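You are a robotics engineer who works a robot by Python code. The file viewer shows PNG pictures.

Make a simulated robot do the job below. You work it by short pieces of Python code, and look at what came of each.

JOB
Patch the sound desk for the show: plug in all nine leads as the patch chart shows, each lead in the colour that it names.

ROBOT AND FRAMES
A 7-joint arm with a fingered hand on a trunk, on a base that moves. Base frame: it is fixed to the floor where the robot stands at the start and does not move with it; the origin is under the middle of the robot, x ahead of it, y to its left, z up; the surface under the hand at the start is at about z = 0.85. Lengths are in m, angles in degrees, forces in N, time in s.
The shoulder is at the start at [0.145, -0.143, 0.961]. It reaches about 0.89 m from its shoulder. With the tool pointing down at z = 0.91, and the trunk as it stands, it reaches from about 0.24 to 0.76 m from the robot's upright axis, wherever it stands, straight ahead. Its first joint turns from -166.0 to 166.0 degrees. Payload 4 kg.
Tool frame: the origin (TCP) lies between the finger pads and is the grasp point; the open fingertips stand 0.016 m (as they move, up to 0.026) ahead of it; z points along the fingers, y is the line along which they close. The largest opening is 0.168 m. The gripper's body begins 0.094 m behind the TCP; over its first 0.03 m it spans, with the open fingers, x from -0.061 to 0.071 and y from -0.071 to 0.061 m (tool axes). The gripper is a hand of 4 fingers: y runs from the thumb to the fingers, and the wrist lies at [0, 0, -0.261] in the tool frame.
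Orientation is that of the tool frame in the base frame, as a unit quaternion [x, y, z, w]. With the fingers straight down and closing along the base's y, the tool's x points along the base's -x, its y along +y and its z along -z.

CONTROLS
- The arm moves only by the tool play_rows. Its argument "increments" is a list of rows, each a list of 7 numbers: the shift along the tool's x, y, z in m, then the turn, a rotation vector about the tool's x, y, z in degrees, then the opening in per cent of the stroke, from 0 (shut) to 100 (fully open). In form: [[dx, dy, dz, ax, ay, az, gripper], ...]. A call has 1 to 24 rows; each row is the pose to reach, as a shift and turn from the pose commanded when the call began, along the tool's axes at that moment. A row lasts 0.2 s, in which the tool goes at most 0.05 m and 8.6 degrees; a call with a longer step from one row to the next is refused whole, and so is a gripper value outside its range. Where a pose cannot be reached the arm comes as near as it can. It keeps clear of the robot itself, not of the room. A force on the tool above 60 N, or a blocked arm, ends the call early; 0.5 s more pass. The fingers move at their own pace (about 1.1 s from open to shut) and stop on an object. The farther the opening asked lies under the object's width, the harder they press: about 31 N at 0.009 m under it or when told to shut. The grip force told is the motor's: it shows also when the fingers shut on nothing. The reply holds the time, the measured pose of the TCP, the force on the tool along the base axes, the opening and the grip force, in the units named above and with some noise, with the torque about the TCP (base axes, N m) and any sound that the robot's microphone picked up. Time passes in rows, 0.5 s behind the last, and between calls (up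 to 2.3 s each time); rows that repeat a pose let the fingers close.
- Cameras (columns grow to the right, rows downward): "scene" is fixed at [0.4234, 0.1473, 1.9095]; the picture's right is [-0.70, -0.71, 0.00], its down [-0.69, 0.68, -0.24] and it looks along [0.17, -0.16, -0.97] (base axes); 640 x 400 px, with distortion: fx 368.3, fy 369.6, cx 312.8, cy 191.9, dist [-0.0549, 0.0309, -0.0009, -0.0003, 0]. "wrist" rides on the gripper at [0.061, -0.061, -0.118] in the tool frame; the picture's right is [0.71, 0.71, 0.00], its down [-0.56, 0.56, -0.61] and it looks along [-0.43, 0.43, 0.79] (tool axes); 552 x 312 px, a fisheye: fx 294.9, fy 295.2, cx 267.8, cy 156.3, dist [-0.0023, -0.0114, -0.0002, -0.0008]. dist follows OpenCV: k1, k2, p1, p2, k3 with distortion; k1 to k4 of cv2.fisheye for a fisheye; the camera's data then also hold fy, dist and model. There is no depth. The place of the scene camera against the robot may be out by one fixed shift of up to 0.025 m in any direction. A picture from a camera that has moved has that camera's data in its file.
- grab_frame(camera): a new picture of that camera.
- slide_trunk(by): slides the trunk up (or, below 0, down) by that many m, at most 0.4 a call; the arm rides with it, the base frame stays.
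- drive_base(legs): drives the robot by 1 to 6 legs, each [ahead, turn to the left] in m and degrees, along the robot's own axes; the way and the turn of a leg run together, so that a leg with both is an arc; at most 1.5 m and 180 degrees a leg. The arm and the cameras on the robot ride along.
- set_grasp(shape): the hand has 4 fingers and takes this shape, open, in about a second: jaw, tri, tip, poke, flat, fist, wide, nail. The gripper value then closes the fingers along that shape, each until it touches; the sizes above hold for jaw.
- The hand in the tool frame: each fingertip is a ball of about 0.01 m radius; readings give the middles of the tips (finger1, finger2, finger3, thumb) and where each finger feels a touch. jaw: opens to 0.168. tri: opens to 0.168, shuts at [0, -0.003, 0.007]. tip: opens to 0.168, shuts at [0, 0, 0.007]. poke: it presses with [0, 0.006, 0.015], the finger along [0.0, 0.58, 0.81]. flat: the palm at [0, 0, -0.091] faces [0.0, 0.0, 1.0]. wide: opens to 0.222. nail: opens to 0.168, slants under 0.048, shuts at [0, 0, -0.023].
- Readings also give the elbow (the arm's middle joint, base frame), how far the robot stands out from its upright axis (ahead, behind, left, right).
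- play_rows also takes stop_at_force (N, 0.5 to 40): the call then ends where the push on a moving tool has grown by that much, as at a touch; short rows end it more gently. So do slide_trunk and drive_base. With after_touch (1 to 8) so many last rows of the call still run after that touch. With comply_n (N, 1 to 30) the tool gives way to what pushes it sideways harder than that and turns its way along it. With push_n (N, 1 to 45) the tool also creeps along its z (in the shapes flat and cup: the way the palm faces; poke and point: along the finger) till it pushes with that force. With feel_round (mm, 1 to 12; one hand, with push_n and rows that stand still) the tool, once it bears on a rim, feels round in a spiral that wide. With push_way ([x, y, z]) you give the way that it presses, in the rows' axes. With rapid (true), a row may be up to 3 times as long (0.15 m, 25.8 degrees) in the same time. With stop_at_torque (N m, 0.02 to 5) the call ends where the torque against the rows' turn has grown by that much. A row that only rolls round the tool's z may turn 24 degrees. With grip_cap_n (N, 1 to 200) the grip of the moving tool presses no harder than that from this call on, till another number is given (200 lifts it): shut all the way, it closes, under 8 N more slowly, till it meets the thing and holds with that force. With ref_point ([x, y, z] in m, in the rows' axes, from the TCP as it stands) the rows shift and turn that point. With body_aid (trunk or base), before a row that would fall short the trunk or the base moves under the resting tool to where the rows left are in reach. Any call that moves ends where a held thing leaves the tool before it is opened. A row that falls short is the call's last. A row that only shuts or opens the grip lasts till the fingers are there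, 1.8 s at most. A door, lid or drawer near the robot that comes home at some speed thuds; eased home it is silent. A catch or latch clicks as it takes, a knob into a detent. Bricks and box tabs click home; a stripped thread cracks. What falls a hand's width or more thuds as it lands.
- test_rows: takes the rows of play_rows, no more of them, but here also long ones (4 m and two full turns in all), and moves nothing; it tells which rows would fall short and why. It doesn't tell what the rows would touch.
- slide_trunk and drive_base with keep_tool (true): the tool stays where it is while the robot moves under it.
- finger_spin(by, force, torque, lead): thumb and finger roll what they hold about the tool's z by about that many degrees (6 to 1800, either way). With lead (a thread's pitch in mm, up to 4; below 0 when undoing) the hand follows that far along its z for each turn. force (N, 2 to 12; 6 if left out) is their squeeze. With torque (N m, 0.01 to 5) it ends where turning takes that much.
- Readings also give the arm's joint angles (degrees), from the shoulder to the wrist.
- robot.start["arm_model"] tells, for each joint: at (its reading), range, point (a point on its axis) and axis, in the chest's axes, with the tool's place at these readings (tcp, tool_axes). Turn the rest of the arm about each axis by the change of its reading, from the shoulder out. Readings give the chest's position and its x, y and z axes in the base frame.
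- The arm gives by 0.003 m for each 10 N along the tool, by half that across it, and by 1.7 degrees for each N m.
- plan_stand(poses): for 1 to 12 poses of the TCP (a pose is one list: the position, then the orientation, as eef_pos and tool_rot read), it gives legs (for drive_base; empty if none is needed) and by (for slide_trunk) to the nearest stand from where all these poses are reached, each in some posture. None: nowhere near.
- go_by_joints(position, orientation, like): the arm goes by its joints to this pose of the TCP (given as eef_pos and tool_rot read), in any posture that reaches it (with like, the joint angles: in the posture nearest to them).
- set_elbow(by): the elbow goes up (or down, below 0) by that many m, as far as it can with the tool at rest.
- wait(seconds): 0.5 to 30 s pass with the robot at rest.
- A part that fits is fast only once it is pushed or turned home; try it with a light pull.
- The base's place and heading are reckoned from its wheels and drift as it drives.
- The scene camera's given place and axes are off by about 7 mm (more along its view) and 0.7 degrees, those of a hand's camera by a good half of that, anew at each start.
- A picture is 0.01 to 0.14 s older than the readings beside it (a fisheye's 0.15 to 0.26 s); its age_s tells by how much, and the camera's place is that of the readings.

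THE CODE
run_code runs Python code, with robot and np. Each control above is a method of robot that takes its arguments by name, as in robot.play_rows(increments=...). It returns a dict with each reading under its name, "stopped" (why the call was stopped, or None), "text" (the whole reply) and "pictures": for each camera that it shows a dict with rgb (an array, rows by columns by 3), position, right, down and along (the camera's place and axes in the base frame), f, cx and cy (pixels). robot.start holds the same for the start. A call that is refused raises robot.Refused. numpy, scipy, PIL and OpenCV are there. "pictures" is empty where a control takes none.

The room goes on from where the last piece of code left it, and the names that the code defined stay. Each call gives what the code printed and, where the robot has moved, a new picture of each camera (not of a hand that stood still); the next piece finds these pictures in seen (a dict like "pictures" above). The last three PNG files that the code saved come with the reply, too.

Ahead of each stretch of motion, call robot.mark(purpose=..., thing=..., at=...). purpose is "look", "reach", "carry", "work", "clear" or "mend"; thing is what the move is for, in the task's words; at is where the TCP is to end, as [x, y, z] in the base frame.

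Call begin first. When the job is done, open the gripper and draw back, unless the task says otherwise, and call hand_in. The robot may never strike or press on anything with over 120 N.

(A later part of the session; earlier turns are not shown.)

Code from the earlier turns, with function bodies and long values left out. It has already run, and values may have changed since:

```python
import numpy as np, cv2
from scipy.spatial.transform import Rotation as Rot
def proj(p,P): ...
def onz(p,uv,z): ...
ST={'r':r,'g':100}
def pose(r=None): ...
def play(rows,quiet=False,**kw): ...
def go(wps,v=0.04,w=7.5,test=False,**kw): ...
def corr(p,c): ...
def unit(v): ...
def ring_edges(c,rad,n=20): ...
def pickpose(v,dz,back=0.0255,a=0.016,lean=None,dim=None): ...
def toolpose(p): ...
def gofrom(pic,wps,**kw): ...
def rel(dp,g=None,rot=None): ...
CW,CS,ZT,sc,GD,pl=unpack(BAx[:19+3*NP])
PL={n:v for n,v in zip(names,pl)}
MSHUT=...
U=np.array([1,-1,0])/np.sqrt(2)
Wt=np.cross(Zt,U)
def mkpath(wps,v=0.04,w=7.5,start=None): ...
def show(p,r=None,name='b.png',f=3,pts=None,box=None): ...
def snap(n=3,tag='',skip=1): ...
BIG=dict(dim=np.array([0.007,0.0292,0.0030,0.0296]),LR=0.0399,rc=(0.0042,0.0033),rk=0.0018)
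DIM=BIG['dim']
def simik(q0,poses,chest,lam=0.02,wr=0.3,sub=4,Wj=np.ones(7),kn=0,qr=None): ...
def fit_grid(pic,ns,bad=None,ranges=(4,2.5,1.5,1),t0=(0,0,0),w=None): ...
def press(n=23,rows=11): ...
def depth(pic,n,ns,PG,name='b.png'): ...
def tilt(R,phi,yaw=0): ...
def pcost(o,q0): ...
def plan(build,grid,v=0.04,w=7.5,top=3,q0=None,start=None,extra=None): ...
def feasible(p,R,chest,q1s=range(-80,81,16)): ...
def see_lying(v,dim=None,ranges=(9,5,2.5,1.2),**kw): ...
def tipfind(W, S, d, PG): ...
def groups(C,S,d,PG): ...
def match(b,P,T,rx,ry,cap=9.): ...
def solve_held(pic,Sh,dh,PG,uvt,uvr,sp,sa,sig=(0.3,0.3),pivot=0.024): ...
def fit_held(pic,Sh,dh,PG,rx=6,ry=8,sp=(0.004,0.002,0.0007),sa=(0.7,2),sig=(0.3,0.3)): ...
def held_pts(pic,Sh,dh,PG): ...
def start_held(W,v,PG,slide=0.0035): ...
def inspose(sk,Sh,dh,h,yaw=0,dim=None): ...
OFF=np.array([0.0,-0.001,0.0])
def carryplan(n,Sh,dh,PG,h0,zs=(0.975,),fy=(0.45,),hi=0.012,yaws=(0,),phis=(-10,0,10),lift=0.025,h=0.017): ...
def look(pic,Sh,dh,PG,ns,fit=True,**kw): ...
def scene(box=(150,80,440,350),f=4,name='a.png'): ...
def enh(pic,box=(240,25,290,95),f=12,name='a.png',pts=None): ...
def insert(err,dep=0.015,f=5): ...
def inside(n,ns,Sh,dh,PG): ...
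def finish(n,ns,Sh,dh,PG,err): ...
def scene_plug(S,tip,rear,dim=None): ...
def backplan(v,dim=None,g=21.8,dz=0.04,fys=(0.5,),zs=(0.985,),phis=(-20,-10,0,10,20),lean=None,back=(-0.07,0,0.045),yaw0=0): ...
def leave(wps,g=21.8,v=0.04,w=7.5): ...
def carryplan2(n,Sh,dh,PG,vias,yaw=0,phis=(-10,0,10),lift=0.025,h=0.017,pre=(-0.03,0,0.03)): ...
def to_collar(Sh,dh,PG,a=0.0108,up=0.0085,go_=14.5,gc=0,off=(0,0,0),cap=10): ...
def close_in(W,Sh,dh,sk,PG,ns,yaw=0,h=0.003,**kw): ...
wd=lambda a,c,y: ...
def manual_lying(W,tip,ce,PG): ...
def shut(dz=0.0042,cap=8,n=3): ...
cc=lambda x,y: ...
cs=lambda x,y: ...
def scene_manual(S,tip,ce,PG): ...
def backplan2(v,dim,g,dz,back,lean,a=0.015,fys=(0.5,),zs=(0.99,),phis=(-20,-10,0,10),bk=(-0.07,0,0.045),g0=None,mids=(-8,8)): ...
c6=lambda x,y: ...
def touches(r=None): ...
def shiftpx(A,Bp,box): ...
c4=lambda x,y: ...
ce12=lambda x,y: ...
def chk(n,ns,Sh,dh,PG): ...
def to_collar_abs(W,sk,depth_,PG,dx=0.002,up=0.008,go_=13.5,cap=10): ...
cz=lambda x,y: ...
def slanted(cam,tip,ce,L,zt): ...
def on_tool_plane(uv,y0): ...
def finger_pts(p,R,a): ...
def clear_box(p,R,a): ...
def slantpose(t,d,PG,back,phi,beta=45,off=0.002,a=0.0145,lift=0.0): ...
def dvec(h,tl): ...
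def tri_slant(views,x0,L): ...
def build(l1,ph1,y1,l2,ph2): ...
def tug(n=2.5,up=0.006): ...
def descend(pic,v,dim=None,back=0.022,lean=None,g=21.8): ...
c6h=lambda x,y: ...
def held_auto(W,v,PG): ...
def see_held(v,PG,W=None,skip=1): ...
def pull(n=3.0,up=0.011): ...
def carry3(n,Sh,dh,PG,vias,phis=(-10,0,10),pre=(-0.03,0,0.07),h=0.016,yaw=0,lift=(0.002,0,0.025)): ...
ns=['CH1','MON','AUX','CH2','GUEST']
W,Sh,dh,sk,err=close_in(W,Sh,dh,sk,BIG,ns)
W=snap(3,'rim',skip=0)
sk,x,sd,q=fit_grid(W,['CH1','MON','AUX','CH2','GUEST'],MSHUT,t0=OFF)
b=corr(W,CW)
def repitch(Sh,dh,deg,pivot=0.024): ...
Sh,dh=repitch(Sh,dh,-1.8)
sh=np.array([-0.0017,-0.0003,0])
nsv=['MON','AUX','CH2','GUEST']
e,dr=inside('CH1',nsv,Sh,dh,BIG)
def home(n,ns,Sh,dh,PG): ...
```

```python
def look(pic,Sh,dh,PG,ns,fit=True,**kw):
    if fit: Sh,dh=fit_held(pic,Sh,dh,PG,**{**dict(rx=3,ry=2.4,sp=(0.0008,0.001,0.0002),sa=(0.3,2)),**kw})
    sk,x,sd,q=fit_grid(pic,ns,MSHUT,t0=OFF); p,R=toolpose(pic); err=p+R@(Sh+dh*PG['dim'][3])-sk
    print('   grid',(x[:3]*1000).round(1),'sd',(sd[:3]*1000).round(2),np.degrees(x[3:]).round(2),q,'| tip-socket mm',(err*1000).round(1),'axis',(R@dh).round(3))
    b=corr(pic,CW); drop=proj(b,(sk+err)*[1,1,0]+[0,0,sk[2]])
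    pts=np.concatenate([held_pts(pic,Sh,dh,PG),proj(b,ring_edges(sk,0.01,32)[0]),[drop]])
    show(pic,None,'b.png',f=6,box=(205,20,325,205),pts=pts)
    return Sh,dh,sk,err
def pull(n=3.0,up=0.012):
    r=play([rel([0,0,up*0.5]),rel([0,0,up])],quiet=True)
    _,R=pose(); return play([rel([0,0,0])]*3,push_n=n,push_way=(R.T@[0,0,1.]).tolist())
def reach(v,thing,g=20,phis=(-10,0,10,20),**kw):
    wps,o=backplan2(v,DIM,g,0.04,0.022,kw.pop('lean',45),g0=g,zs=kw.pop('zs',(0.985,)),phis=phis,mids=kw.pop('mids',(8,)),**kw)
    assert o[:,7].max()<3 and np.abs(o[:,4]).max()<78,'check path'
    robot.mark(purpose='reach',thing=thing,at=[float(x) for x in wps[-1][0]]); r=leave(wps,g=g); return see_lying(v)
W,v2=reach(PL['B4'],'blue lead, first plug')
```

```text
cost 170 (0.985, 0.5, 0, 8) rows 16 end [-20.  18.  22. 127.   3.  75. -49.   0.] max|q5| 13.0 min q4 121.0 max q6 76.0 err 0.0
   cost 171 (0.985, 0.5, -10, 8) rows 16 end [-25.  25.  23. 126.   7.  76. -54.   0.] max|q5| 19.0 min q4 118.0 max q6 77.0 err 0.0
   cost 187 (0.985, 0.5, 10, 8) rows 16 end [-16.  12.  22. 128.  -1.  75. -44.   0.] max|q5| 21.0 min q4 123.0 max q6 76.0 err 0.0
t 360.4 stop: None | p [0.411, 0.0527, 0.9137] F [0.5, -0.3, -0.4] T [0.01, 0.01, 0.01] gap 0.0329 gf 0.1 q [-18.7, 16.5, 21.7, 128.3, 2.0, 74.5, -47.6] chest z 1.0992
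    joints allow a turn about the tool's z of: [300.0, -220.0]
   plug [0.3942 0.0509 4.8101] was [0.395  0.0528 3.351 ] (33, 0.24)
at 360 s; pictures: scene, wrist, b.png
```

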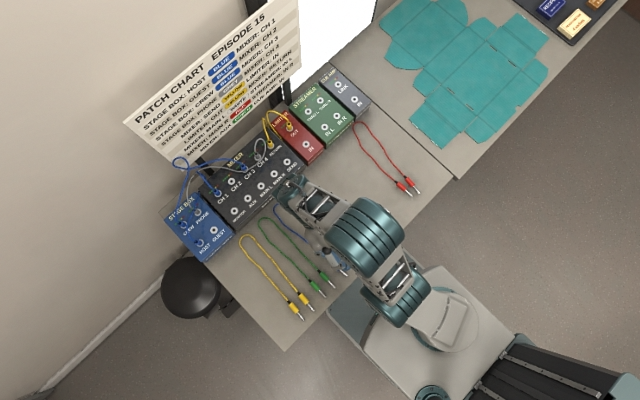

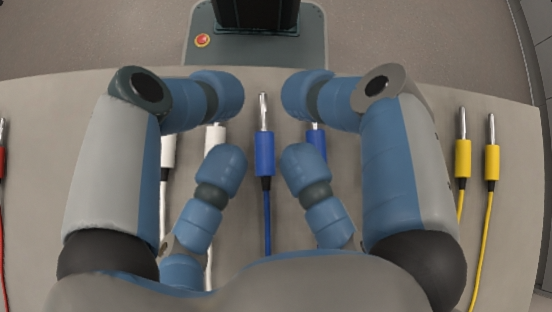

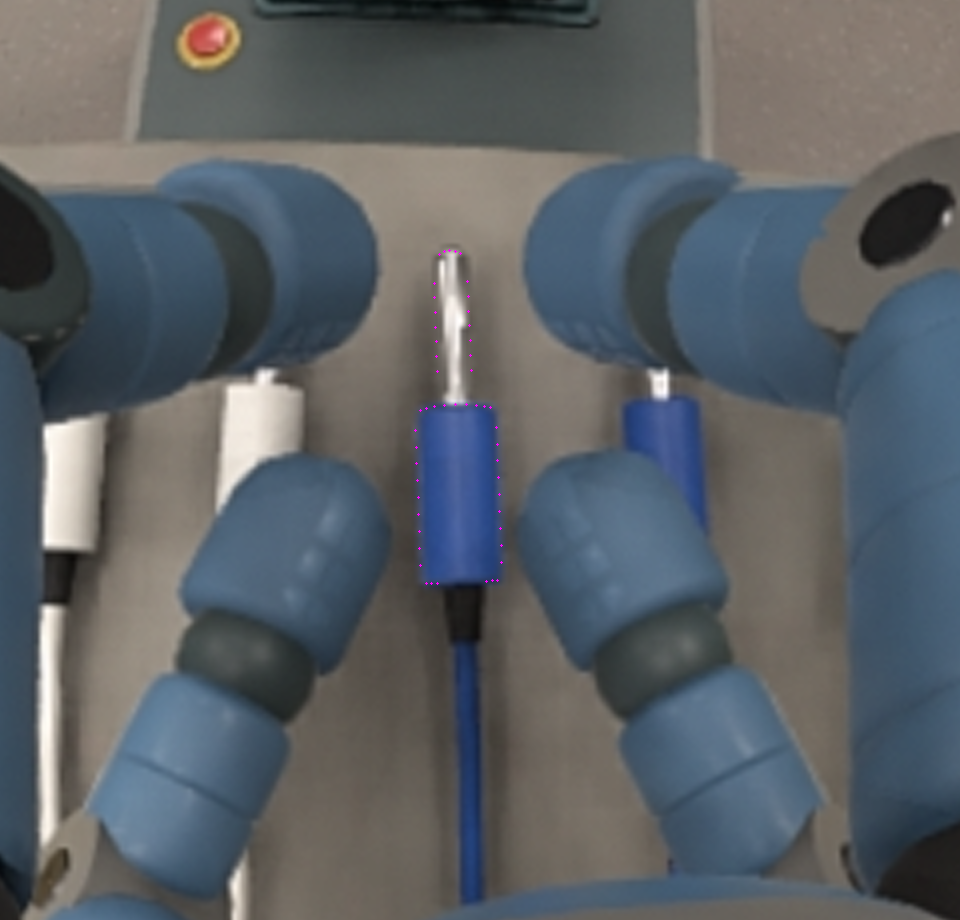

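```python
def pick(W,v2,g=17.5,dz=0.003,back=0.023,lean=None,off=(0,0,0)):
    r=descend(W,v2+off,back=back,g=g,lean=lean); touches(); r=shut(dz=dz); touches()
    return see_held(v2,BIG,skip=1)
W,Sh,dh=pick(W,v2)
```

```text
t 363.1 stop: stopped in row 11: the force on the tool changed by as much as was asked; the commanded pose now lies on the row's line, as far along as the tool got | p [0.413, 0.054, 0.8775] F [0.1, -0.3, 1.1] T [-0.03, 0.02, 0.0] gap 0.0292 gf 0.1 q [-18.6, 14.8, 29.7, 126.5, 2.5, 68.8, -47.8] chest z 1.0991
    touch: [-, -, [-0.0245, 0.0062, 0.0188], -]
    joints allow a turn about the tool's z of: [300.0, -220.0]
    stopped in row 11: the force on the tool changed by as much as was asked; the commanded pose now lies on the row's line, as far along as the tool got
   tips uwz [[17.5, 17.5, 7.4], [-16.5, 17.5, 6.0], [-17.5, -16.3, 6.6], [17.2, -17.6, 7.2]] ball h [35.  11.9 11.  35.1] a_eff 16.9 
   touch offsets [(2, [-5.9, 2.8, -11.6], 'theta', 61)]
t 364.3 stop: None | p [0.4136, 0.0529, 0.8765] F [-0.4, -0.9, 2.9] T [-0.02, 0.02, -0.04] gap 0.0061 gf 3.1 q [-18.6, 14.4, 30.2, 126.4, 2.7, 68.5, -48.0] chest z 1.0992
    mean force: [-0.18, -0.35, 3.02]
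    touch: [-, [-0.0055, 0.0184, 0.0133], [-0.0182, 0.0064, 0.0123], -]
    joints allow a turn about the tool's z of: [300.0, -220.0]
t 365.4 stop: None | p [0.4126, 0.0539, 0.8754] F [-0.4, 0.4, 0.4] T [0.0, -0.02, 0.01] gap 0.0084 gf 8.3 q [-18.6, 14.4, 30.2, 126.4, 2.7, 68.4, -48.0] chest z 1.0992
    mean force: [-0.16, -0.3, 0.06]
    touch: [-, [-0.0055, 0.0148, 0.0068], [-0.0156, 0.0058, 0.0079], -]
   tips uwz [[7.2, 7.1, 6.1], [-13.4, 13.2, 5.2], [-13.5, -13.2, 5.6], [6.9, -6.8, 5.1]]
   tips uwz [[7.2, 7.1, 6.1], [-13.4, 13.2, 5.2], [-13.5, -13.2, 5.6], [6.9, -6.8, 5.1]] ball h [26.6 12.6 12.4 27.2] a_eff 13.2 
   touch offsets [(1, [0.2, -6.7, -1.8], 'theta', 15), (2, [-1.1, 6.2, -2.8], 'theta', 24)]
   slide 0.0
   tip px [262.6  66.1] [-0.8  1.2] 0.57 rear px [264.1 184.4] [1.2 1. ] 0.63
   held: moved [-0.6  0.4  0.2] pitch,yaw [-0.2 -0.9] res [ 0.  -0.2 -0.   0.2] tip uwz [21.4 -0.6 47.3] beta 44.8
at 367 s; pictures: scene, wrist, a.png
```

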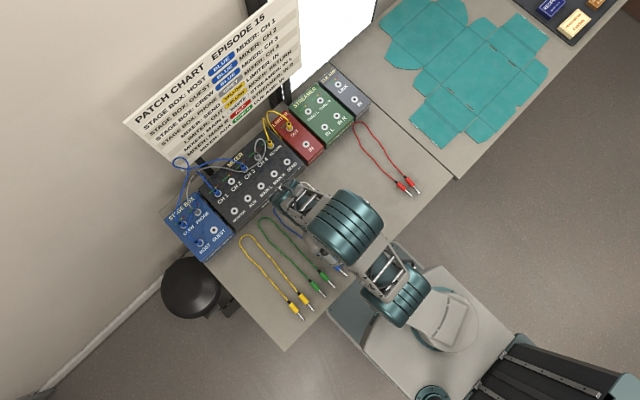

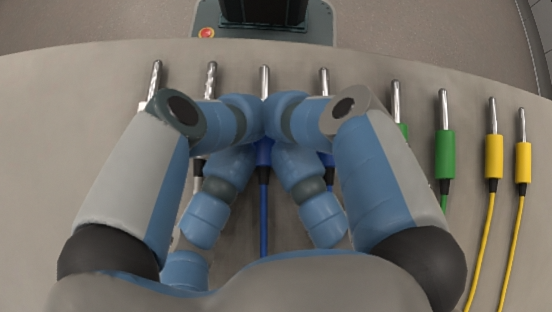

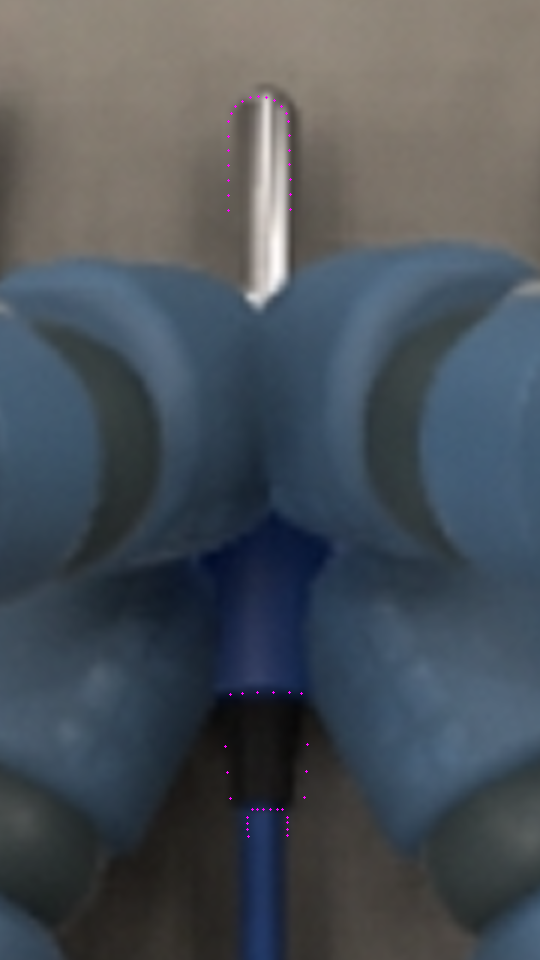

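```python
Sh,dh=solve_held(W,*start_held(W,v2,BIG,0.0),BIG,c6h(265,88),c6h(262,809),(0.004,0.002,0.0005),(0.4,2))
wps=carryplan('CH2',Sh,dh,BIG,v2[2],zs=(0.985,),hi=0.03)
robot.mark(purpose='carry',thing='blue lead, first plug to mixer CH 2',at=[float(x) for x in wps[-1][0]])
r=go(wps,v=0.035,w=6.5); W=snap(1,'over'); ns=['CH2','AUX','MON','MAINL']
Sh,dh,sk,err=look(W,Sh,dh,BIG,ns)
S=scene()
```

```text
held: moved [-0.4  0.2 -0.7] pitch,yaw [0.5 0. ] res [-0.   1.4 -0.  -1.1] tip uwz [22.6  0.1 46.4] beta 45.5
   cost 172 (0.985, 0.45, 0, 0) rows 19 end [-30.  17.  12. 128.  10.  -5. -35.   0.] max|q5| 10.0 min q4 122.0 max q6 72.0 err 0.0
   cost 177 (0.985, 0.45, -10, 0) rows 19 end [-25.   8.  12. 129.  12.  -5. -33.   0.] max|q5| 19.0 min q4 120.0 max q6 72.0 err 0.0
t 371.4 stop: None | p [0.759, 0.1337, 0.9685] F [0.3, -0.3, -0.1] T [-0.02, 0.02, -0.04] gap 0.0084 gf 8.0 q [-27.8, 14.2, 12.0, 128.1, 10.1, -4.6, -34.8] chest z 1.0992
    touch: [-, [-0.0063, 0.015, 0.007], [-0.0147, 0.0058, 0.008], -]
    joints allow a turn about the tool's z of: [210.0, -150.0]
   tip px [264.5  63.5] [ 0.8 -1.2] 0.59 rear px [263.6 182.9] [ 0.4 -1.2] 0.66
   held: moved [ 0.7  0.3 -0. ] pitch,yaw [0.1 0.2] res [-0.   0.4 -0.  -0.1] tip uwz [23.2  0.6 46.8] beta 45.6
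   grid [-0.1 -1.8  1.2] sd [0.64 0.05 0.35] [0. 0. 0.] (32, 0.09) | tip-socket mm [-0.5 -1.7 15.5] axis [-0.004  0.005 -1.   ]
at 374 s; pictures: scene, wrist, b.png, a.png
```

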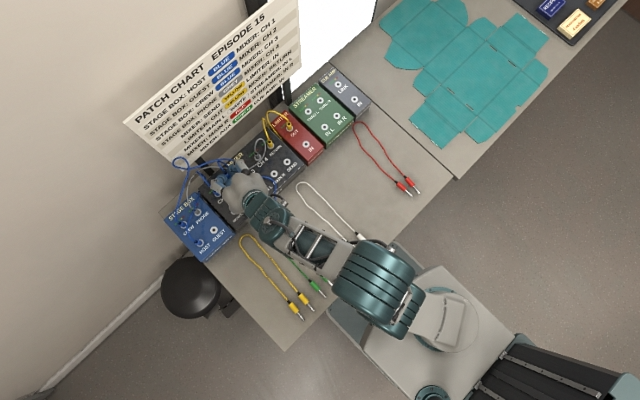

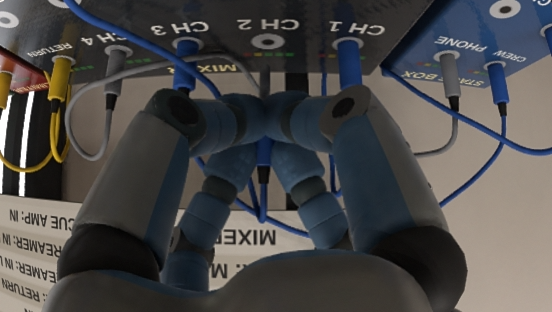

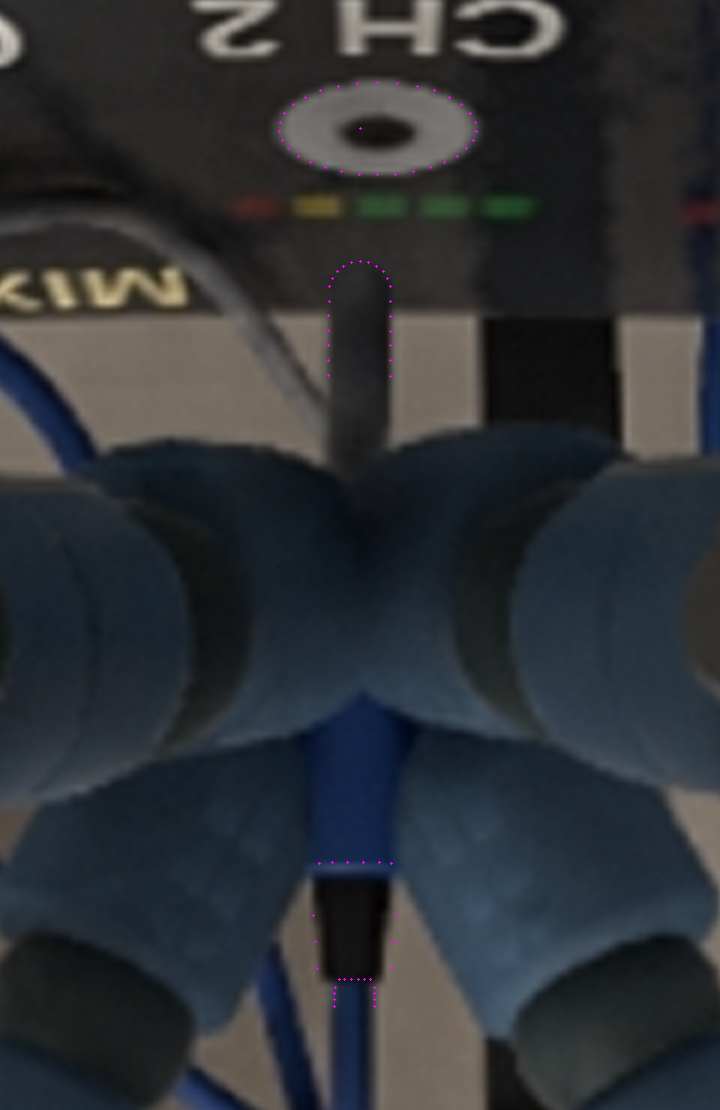

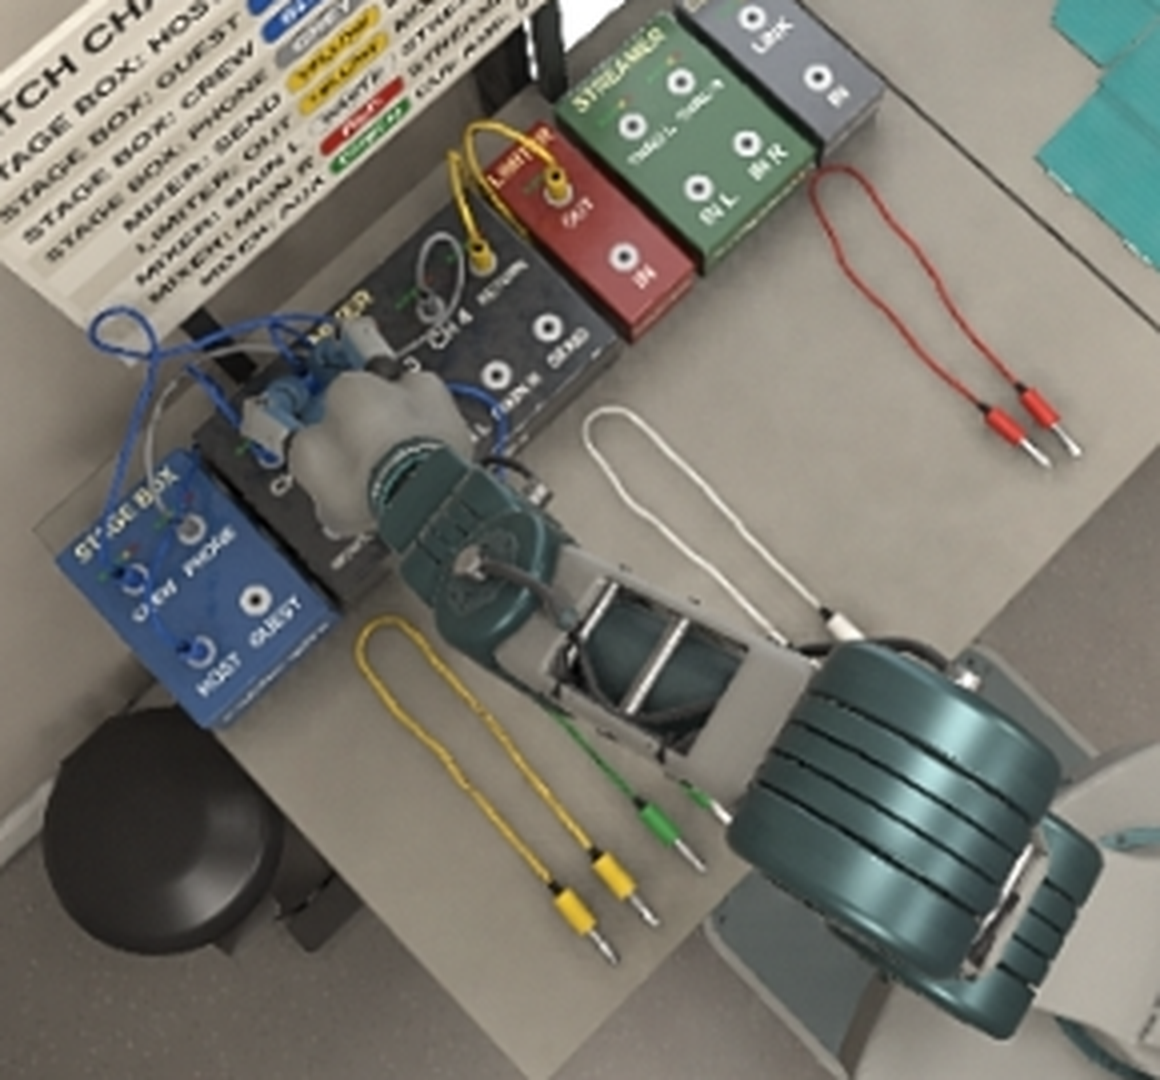

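```python
def seat(n,ns,W,Sh,dh,sk,thing,bias=(0,0,0)):
    robot.mark(purpose='work',thing=thing,at=[float(x) for x in pose()[0]-[0,0,0.03]])
    W,Sh,dh,sk,err=close_in(W,Sh,dh,sk,BIG,[n]+ns); err=err+bias
    if np.hypot(*err[:2])>0.0018: print('OFF'); return W,Sh,dh,sk,err,False
    return W,Sh,dh,sk,err,finish(n,ns,Sh,dh,BIG,err)
W,Sh,dh,sk,err,ok=seat('CH2',['AUX','MON','MAINL','GUEST'],W,Sh,dh,sk,'blue lead, first plug into mixer CH 2'); print(ok)
```

```text
t 375.4 stop: None | p [0.7574, 0.1349, 0.9567] F [-0.7, -0.4, 0.3] T [0.01, 0.01, 0.0] gap 0.0084 gf 7.9 q [-28.3, 14.2, 14.3, 128.7, 10.8, -7.6, -34.0] chest z 1.0992
    touch: [-, [-0.0057, 0.0153, 0.0066], [-0.0154, 0.0058, 0.0078], -]
    joints allow a turn about the tool's z of: [210.0, -150.0]
   tip px [264.5  63.8] [0.  0.2] 0.57 rear px [263.6 183. ] [0.  0.2] 0.68
   held: moved [-0.1  0.   0. ] pitch,yaw [-0.  0.] res [ 0.  -0.1 -0.   0. ] tip uwz [23.1  0.6 46.7] beta 45.5
   grid [ 1.  -1.5  0.4] sd [0.13 0.05 0.07] [-0.    0.09 -0.06] (64, 0.11) | tip-socket mm [-0.7 -0.1  3.7] axis [ 0.004 -0.    -1.   ]
t 380.0 stop: stopped in row 5: the force on the tool changed by as much as was asked; the commanded pose now lies on the row's line, as far along as the tool got | p [0.7585, 0.1367, 0.9417] F [-0.7, 0.4, 1.0] T [-0.01, -0.03, 0.0] gap 0.0084 gf 7.9 q [-28.3, 14.1, 17.2, 129.1, 11.0, -11.2, -33.3] chest z 1.0991
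    touch: [-, [-0.006, 0.0147, 0.007], [-0.0151, 0.0062, 0.0086], -]
    joints allow a turn about the tool's z of: [210.0, -150.0]
    stopped in row 5: the force on the tool changed by as much as was asked; the commanded pose now lies on the row's line, as far along as the tool got
   tip-socket [  0.6   0.1 -11.6] (91, 0.1) collar shift px [-0.6  0. ] 0.56
   to collar [ 4.5  0.  15.7]
t 384.2 stop: None | p [0.7632, 0.1342, 0.9579] F [-0.4, 0.0, 0.1] T [0.03, 0.0, 0.04] gap 0.0061 gf 6.2 q [-27.9, 13.8, 15.1, 127.7, 10.8, -7.7, -34.1] chest z 1.0991
    touch: [-, [-0.0028, 0.0096, 0.0096], [-0.0112, 0.0061, 0.0079], -]
    joints allow a turn about the tool's z of: [210.0, -150.0]
   tips uwz [[8.2, 7.9, 8.1], [-11.0, 11.0, 6.7], [-11.9, -12.0, 6.8], [7.6, -8.0, 6.6]]
t 386.6 stop: None | p [0.7617, 0.1363, 0.936] F [-1.9, 0.9, 20.9] T [0.05, -0.2, 0.02] gap 0.0061 gf 4.8 q [-28.0, 13.7, 19.3, 128.8, 11.1, -13.8, -32.9] chest z 1.099
    mean force: [-1.87, 0.57, 11.67]
    touch: [-, [-0.0007, 0.0097, 0.0104], [-0.0097, 0.0005, 0.0097], -]
    joints allow a turn about the tool's z of: [220.0, -150.0]
    heard: snap
   tips uwz [[7.9, 7.6, 6.2], [-10.3, 11.5, 5.5], [-11.5, -11.1, 5.6], [7.3, -7.3, 6.6]]
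t 388.6 stop: None | p [0.7629, 0.1354, 0.941] F [-1.6, 0.1, -1.1] T [0.03, 0.1, 0.01] gap 0.0054 gf 7.9 q [-27.7, 13.5, 17.8, 128.2, 10.8, -10.6, -33.5] chest z 1.1001
    mean force: [-1.21, 0.53, 0.16]
    touch: [-, [-0.0041, 0.0089, 0.0085], [-0.0093, 0.0039, 0.0068], -]
    joints allow a turn about the tool's z of: [210.0, -150.0]
   balls rel socket mm [[-13.9, 6.9, 25.9], [-1.7, 10.6, 38.1], [-2.0, -10.3, 39.3], [-12.6, -5.7, 26.8]] (87, 0.09)
True
at 389 s; pictures: scene, wrist, c.png, a.png, b.png
```

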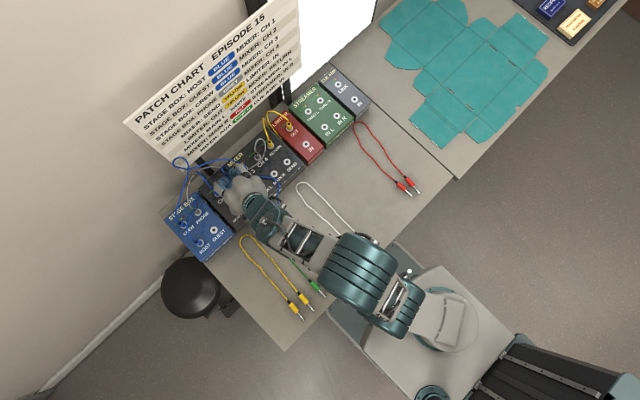

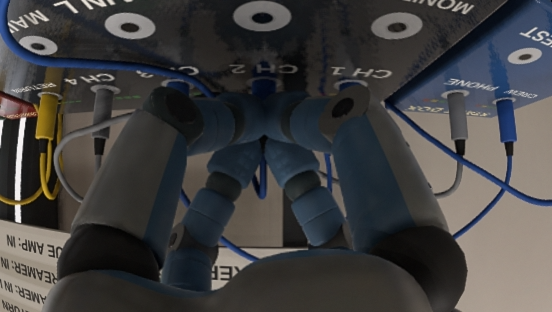

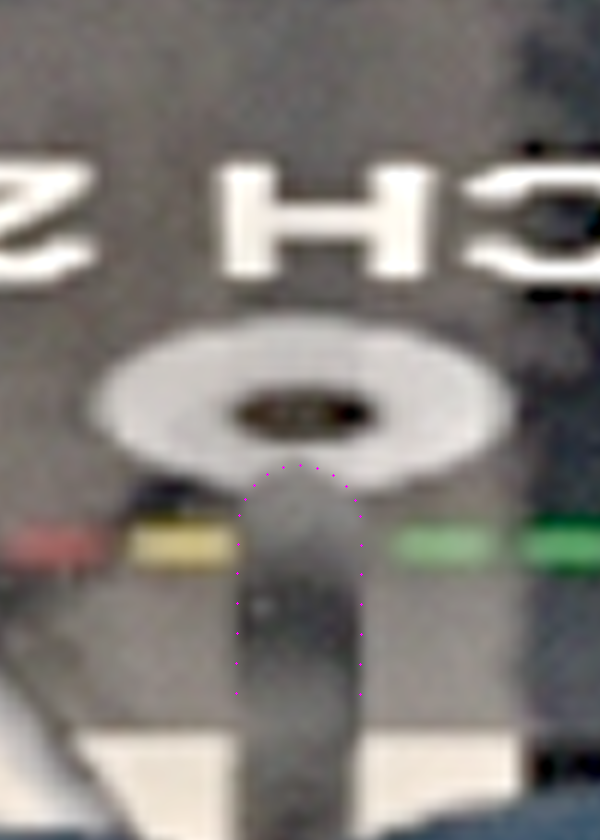

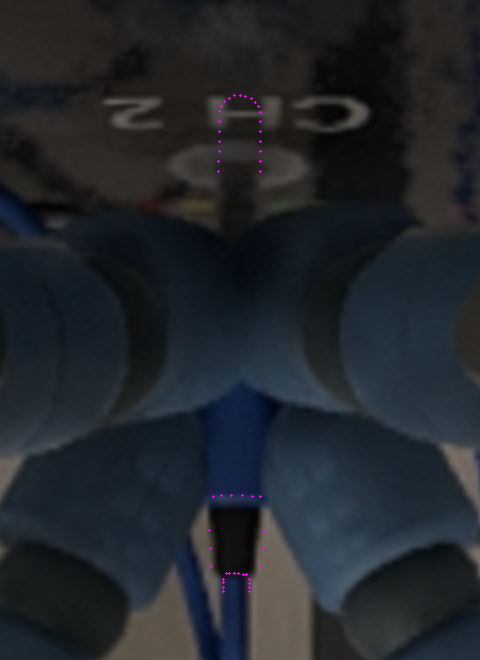

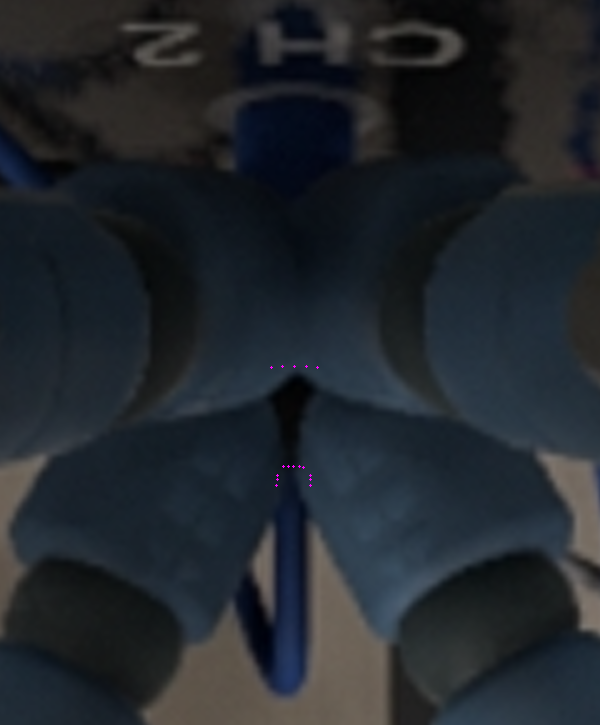

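```python
v=np.array([0.47,0.08,-3.])
wps,o=backplan2(v,DIM,20,0.075,0.022,38,g0=20,zs=(0.995,),phis=(-10,0,10),mids=(0,))
robot.mark(purpose='reach',thing='blue lead, second plug',at=[0.49,0.08,0.877]); r=leave(wps,g=20)
W=snap(1,'pre'); show(W,None,'b.png',f=2); S=scene()
```

```text
cost 169 (0.995, 0.5, 0, 0) rows 15 end [-19.  20.  22. 113. -13.  83. -30.   0.] max|q5| 13.0 min q4 113.0 max q6 83.0 err 0.0
   cost 179 (0.995, 0.5, 10, 0) rows 15 end [-15.  14.  21. 114. -17.  82. -25.   0.] max|q5| 21.0 min q4 114.0 max q6 82.0 err 0.0
   cost 180 (0.995, 0.5, -10, 0) rows 15 end [-25.  27.  23. 112.  -8.  84. -36.   0.] max|q5| 20.0 min q4 112.0 max q6 84.0 err 0.0
t 393.0 stop: None | p [0.4841, 0.0802, 0.9504] F [0.3, -0.7, -0.5] T [-0.03, -0.02, -0.02] gap 0.0338 gf 0.1 q [-18.8, 19.1, 21.2, 113.8, -15.0, 82.4, -28.0] chest z 1.1002
    joints allow a turn about the tool's z of: [290.0, -220.0]
at 393 s; pictures: scene, wrist, b.png, a.png
```

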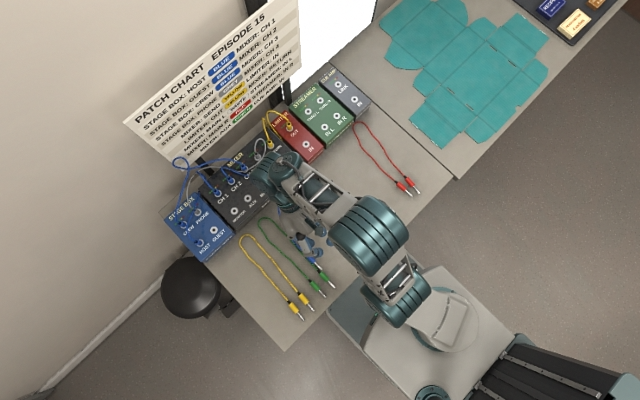

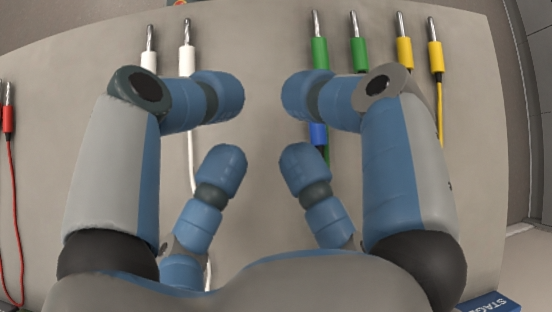

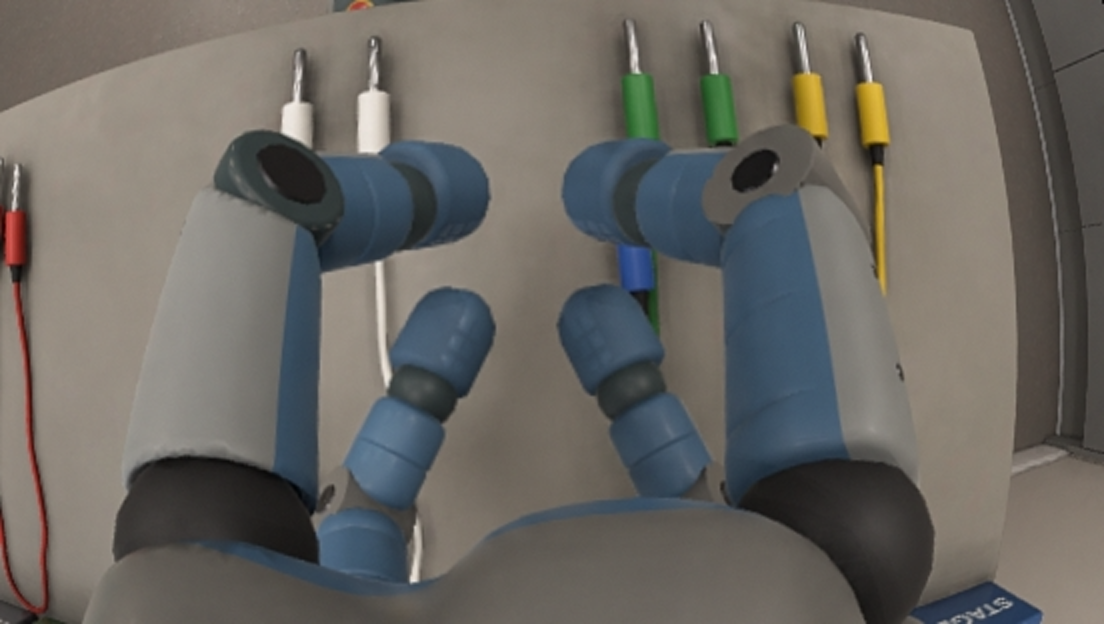

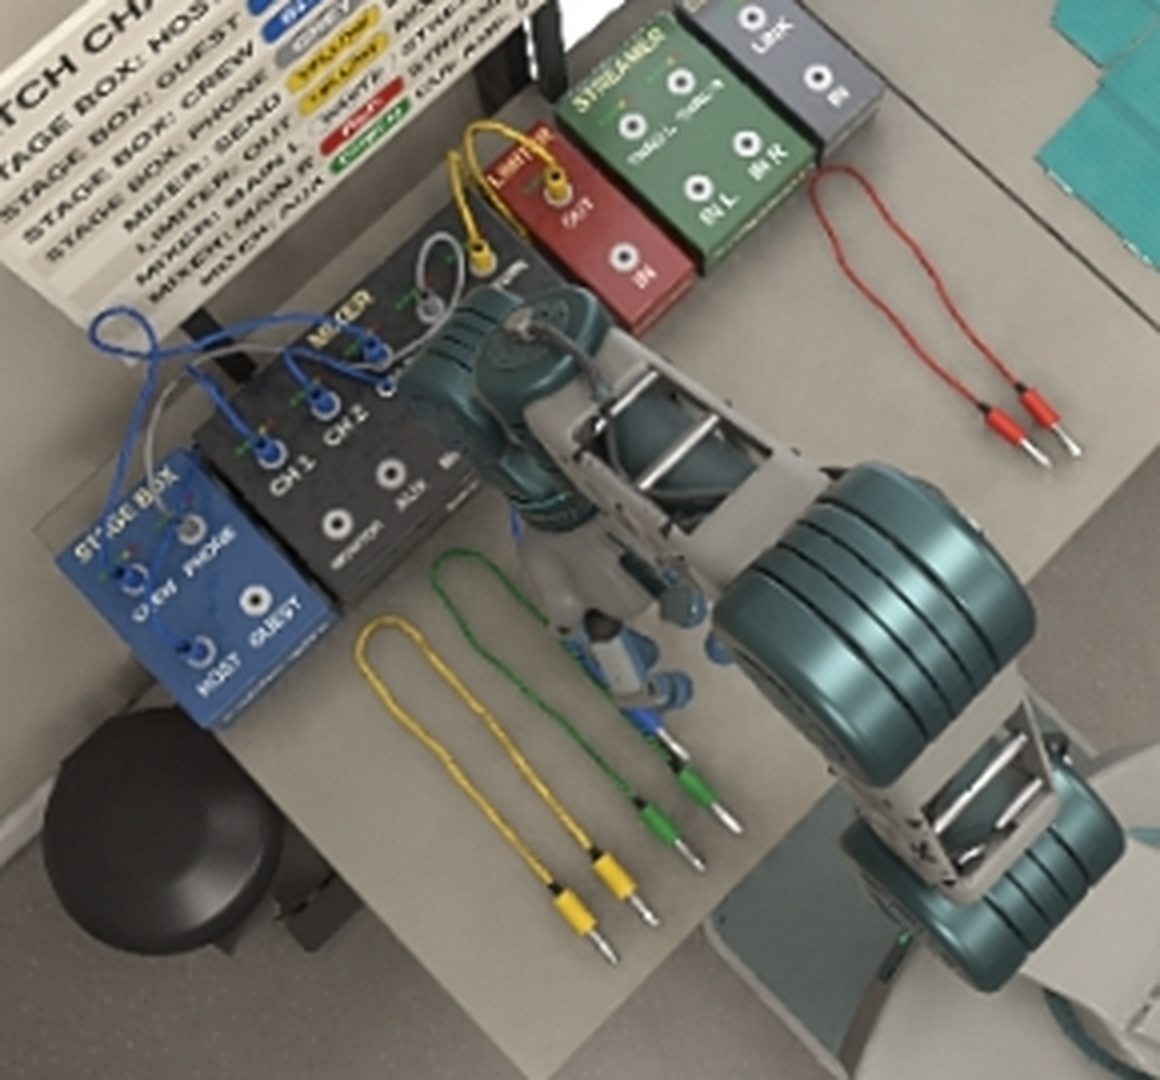

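```python
s_=corr(S,CS); b=corr(W,CW); t=onz(s_,c4(689,758),ZT+0.007); rr=onz(b,np.array([318.,144.5]),ZT+0.009); print(t,rr,np.linalg.norm(t-rr))
d=unit((rr-t)*[1,1,0]); v=np.r_[((t+d*0.0296)+(rr-d*0.0292))[:2]/2,np.degrees(np.arctan2(d[1],d[0]))]; print(v)
pB,RB=pickpose(v,0.03,0.023,0.015,45); print(simik(np.array(ST['r']['joint angles']),mkpath([(pB,RB,15)],0.02),np.array(ST['r']['chest position']),sub=2).round(0))
r=go([(pB,RB,15)],v=0.02)
W,v2=see_lying(v)
```

```text
[0.4249 0.1228 0.8566] [0.4845 0.1239 0.8586] 0.05959151009818199
[0.4549 0.1234 1.0034]
[[-19.  19.  23. 113. -15.  82. -28.   0.]
 [-21.  19.  26. 112. -16.  82. -27.   0.]
 [-22.  19.  30. 111. -17.  81. -26.   0.]
 [-24.  19.  33. 109. -18.  81. -24.   0.]
 [-24.  19.  35. 108. -19.  81. -24.   0.]]
t 394.5 stop: None | p [0.4728, 0.1243, 0.9017] F [0.1, -0.5, 0.0] T [-0.03, 0.0, -0.02] gap 0.0261 gf 0.0 q [-24.4, 19.2, 35.4, 108.0, -18.8, 81.0, -23.3] chest z 1.099
    joints allow a turn about the tool's z of: [290.0, -220.0]
   plug [0.454  0.1235 1.976 ] was [0.4549 0.1234 1.0034] (28, 0.2)
at 394 s; pictures: scene, wrist, b.png
```

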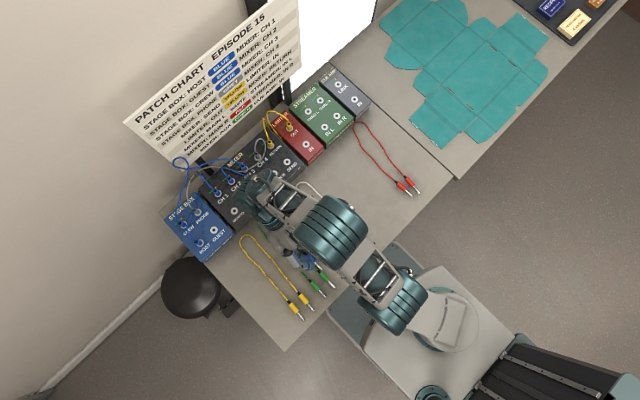

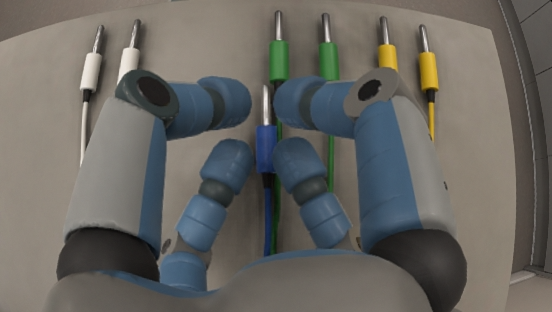

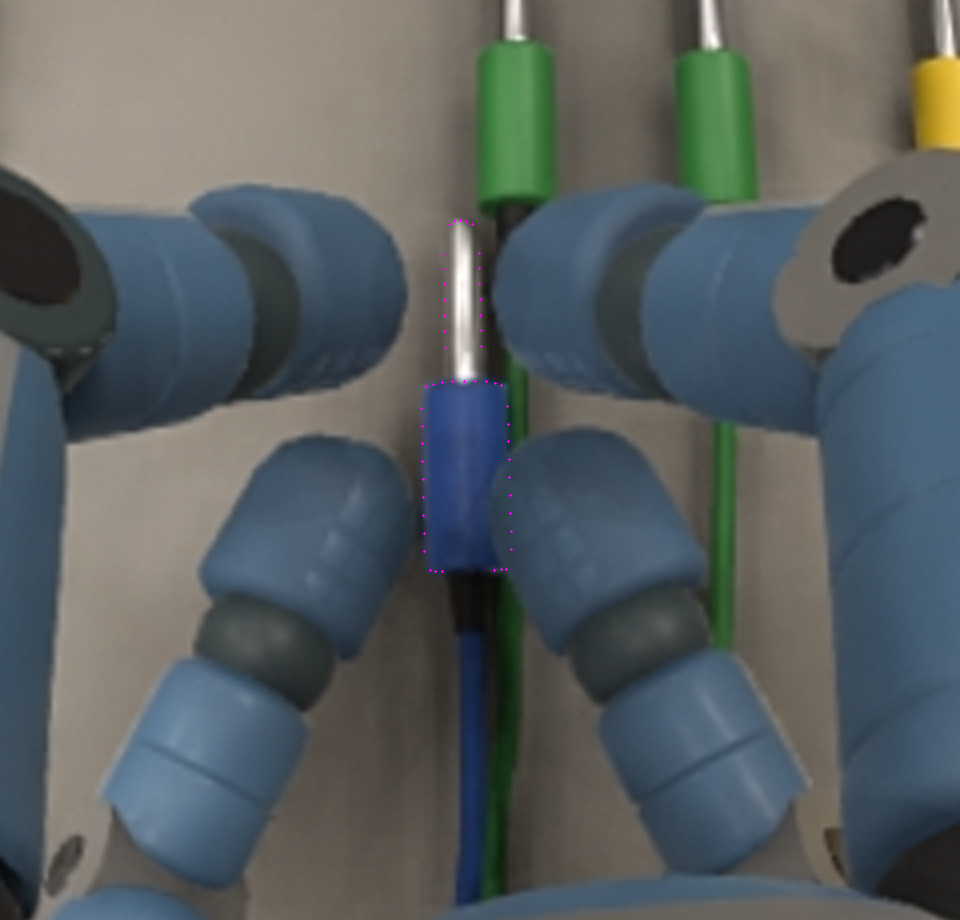

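```python
def pp(dy,dz,back): return pickpose(v2+[0,dy,0],dz,back,0.015,45)
wps=[(*pp(0.001,0.014,0.018),13.6,0.006),(*pp(0.001,0.0078,0.018),13.6,0.003),(*pp(-0.021,0.0075,0.018),13.6,0.005),(*pp(-0.0195,0.011,0.023),17.5,0.003)]
r=gofrom(W,wps,stop_at_force=4); touches()
W,v3=see_lying(v2+[0,-0.0195,0])
```

```text
t 397.4 stop: None | p [0.4724, 0.1044, 0.8863] F [0.1, 0.5, -0.1] T [-0.03, 0.01, 0.02] gap 0.0291 gf 0.0 q [-20.1, 14.4, 37.0, 109.4, -13.0, 78.4, -29.4] chest z 1.0989
    joints allow a turn about the tool's z of: [290.0, -220.0]
   tips uwz [[17.0, 16.3, 7.7], [-17.2, 17.6, 6.6], [-17.3, -16.7, 6.3], [16.9, -17.0, 7.4]] ball h [43.4 19.8 20.1 43.5] a_eff 17.1 
   touch offsets []
   plug [ 0.458   0.106  11.2264] was [0.454 0.104 1.976] (24, 0.24)
at 397 s; pictures: scene, wrist, b.png
```

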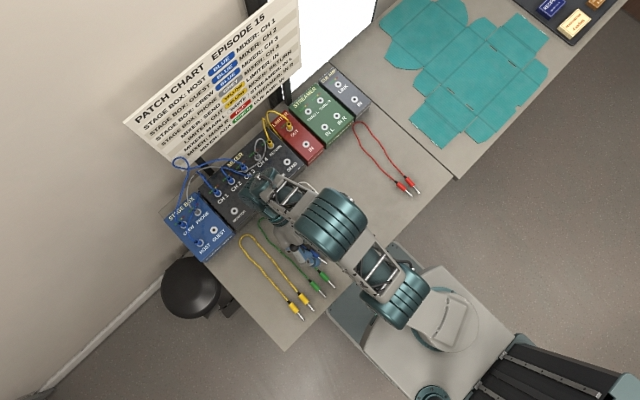

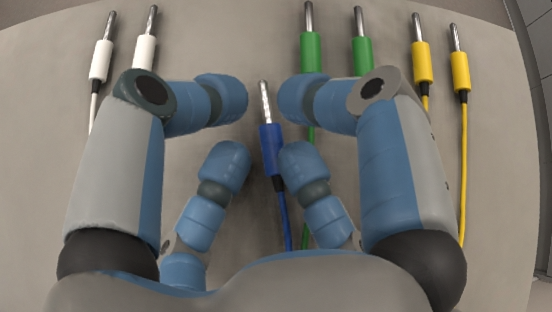

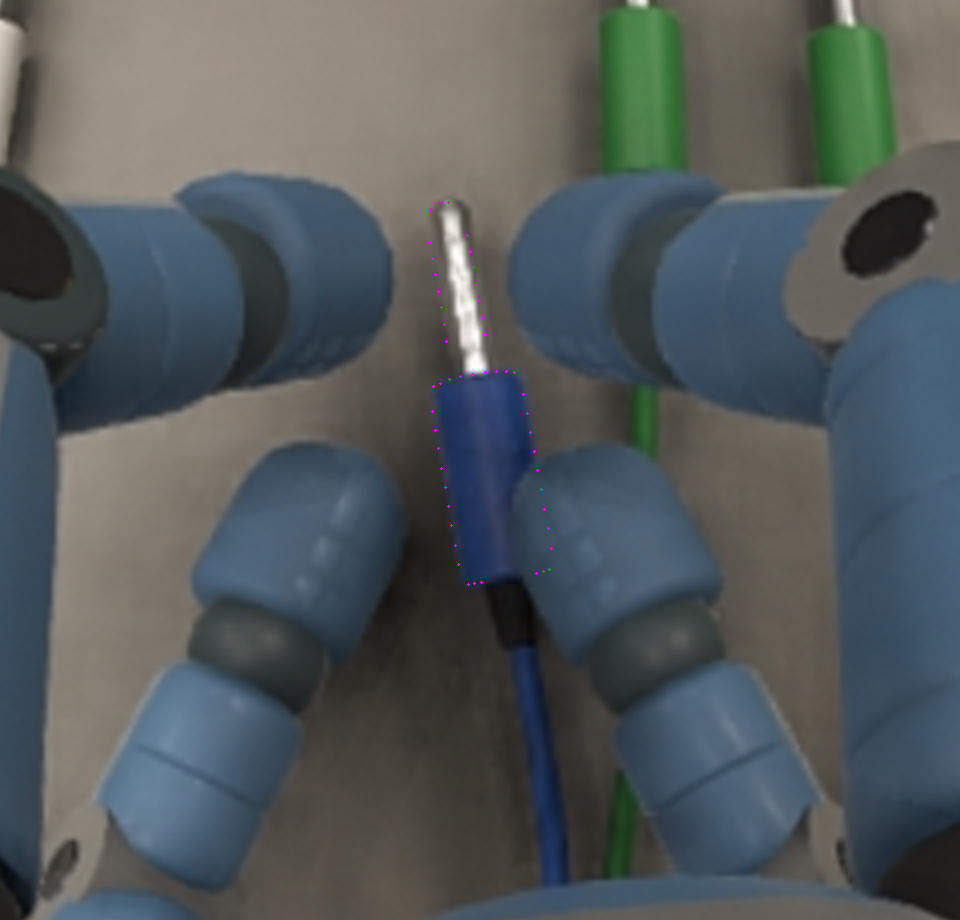

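```python
v4=v3.copy(); pin_=v3[:2]+0.023*np.array([np.cos(np.radians(v3[2])),np.sin(np.radians(v3[2]))]); v4[2]=8.0
v4[:2]=pin_-0.023*np.array([np.cos(np.radians(v4[2])),np.sin(np.radians(v4[2]))])+[0,-0.0007]
p1,R1=pickpose(v4,0.009,0.023,0.015,45); p2,_=pickpose(v4,0.0,0.023,0.015,45)
r=gofrom(W,[(p1,R1,16.5,0.005),(p2,R1,16.5,0.003)],stop_at_force=2.5); touches()
r=shut(dz=0.0028); touches()
W,Sh,dh=see_held(v4,BIG)
```

```text
t 399.2 stop: stopped in row 6: the force on the tool changed by as much as was asked; the commanded pose now lies on the row's line, as far along as the tool got | p [0.4753, 0.1107, 0.8772] F [0.3, -0.2, 1.1] T [0.05, -0.02, -0.01] gap 0.0271 gf 0.1 q [-19.0, 8.0, 39.0, 107.9, -8.8, 78.1, -34.4] chest z 1.0989
    joints allow a turn about the tool's z of: [300.0, -210.0]
    stopped in row 6: the force on the tool changed by as much as was asked; the commanded pose now lies on the row's line, as far along as the tool got
   tips uwz [[15.7, 15.8, 7.2], [-15.9, 16.1, 6.0], [-15.9, -15.8, 7.2], [15.7, -16.1, 7.0]] ball h [33.7 12.1 11.3 33.9] a_eff 15.9 
   touch offsets []
t 400.5 stop: None | p [0.4736, 0.1103, 0.8757] F [0.1, -0.2, 5.8] T [0.08, -0.05, -0.04] gap 0.0048 gf 0.0 q [-18.9, 7.9, 39.3, 107.9, -8.8, 77.8, -34.4] chest z 1.099
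    mean force: [0.28, 0.85, 5.4]
    touch: [-, [-0.0067, 0.0162, 0.0101], [-0.0193, 0.007, 0.0109], -]
    joints allow a turn about the tool's z of: [300.0, -210.0]
t 401.5 stop: None | p [0.4742, 0.1101, 0.8752] F [0.5, 0.8, 3.0] T [-0.01, 0.01, 0.0] gap 0.0 gf 8.2 q [-18.9, 7.9, 39.3, 107.9, -8.7, 77.6, -34.5] chest z 1.0989
    mean force: [0.55, 0.62, 3.81]
    touch: [-, [-0.0059, 0.0137, 0.0067], [-0.015, 0.0065, 0.0073], -]
   tips uwz [[7.0, 7.3, 9.3], [-13.0, 13.2, 5.9], [-13.3, -14.3, 6.6], [5.2, -4.0, 8.3]]
   tips uwz [[7.0, 7.3, 9.3], [-13.0, 13.2, 5.9], [-13.3, -14.3, 6.6], [5.2, -4.0, 8.3]] ball h [24.  12.2 11.6 23.5] a_eff 13.7 
   touch offsets [(1, [1.1, -7.6, -1.1], 'theta', 9), (2, [-0.4, 8.3, -1.9], 'theta', 13)]
   slide 0.0035
   tip px [260.9  63. ] [-2.   0.6] 0.64 rear px [261.8 182.7] [-1.2  2.4] 0.43
   held: moved [-1.2 -0.8 -0.8] pitch,yaw [ 0.8 -0.4] res [ 0.   0.7  0.  -0.6] tip uwz [23.4 -1.5 46.7] beta 45.7
at 401 s; pictures: scene, wrist, a.png
```

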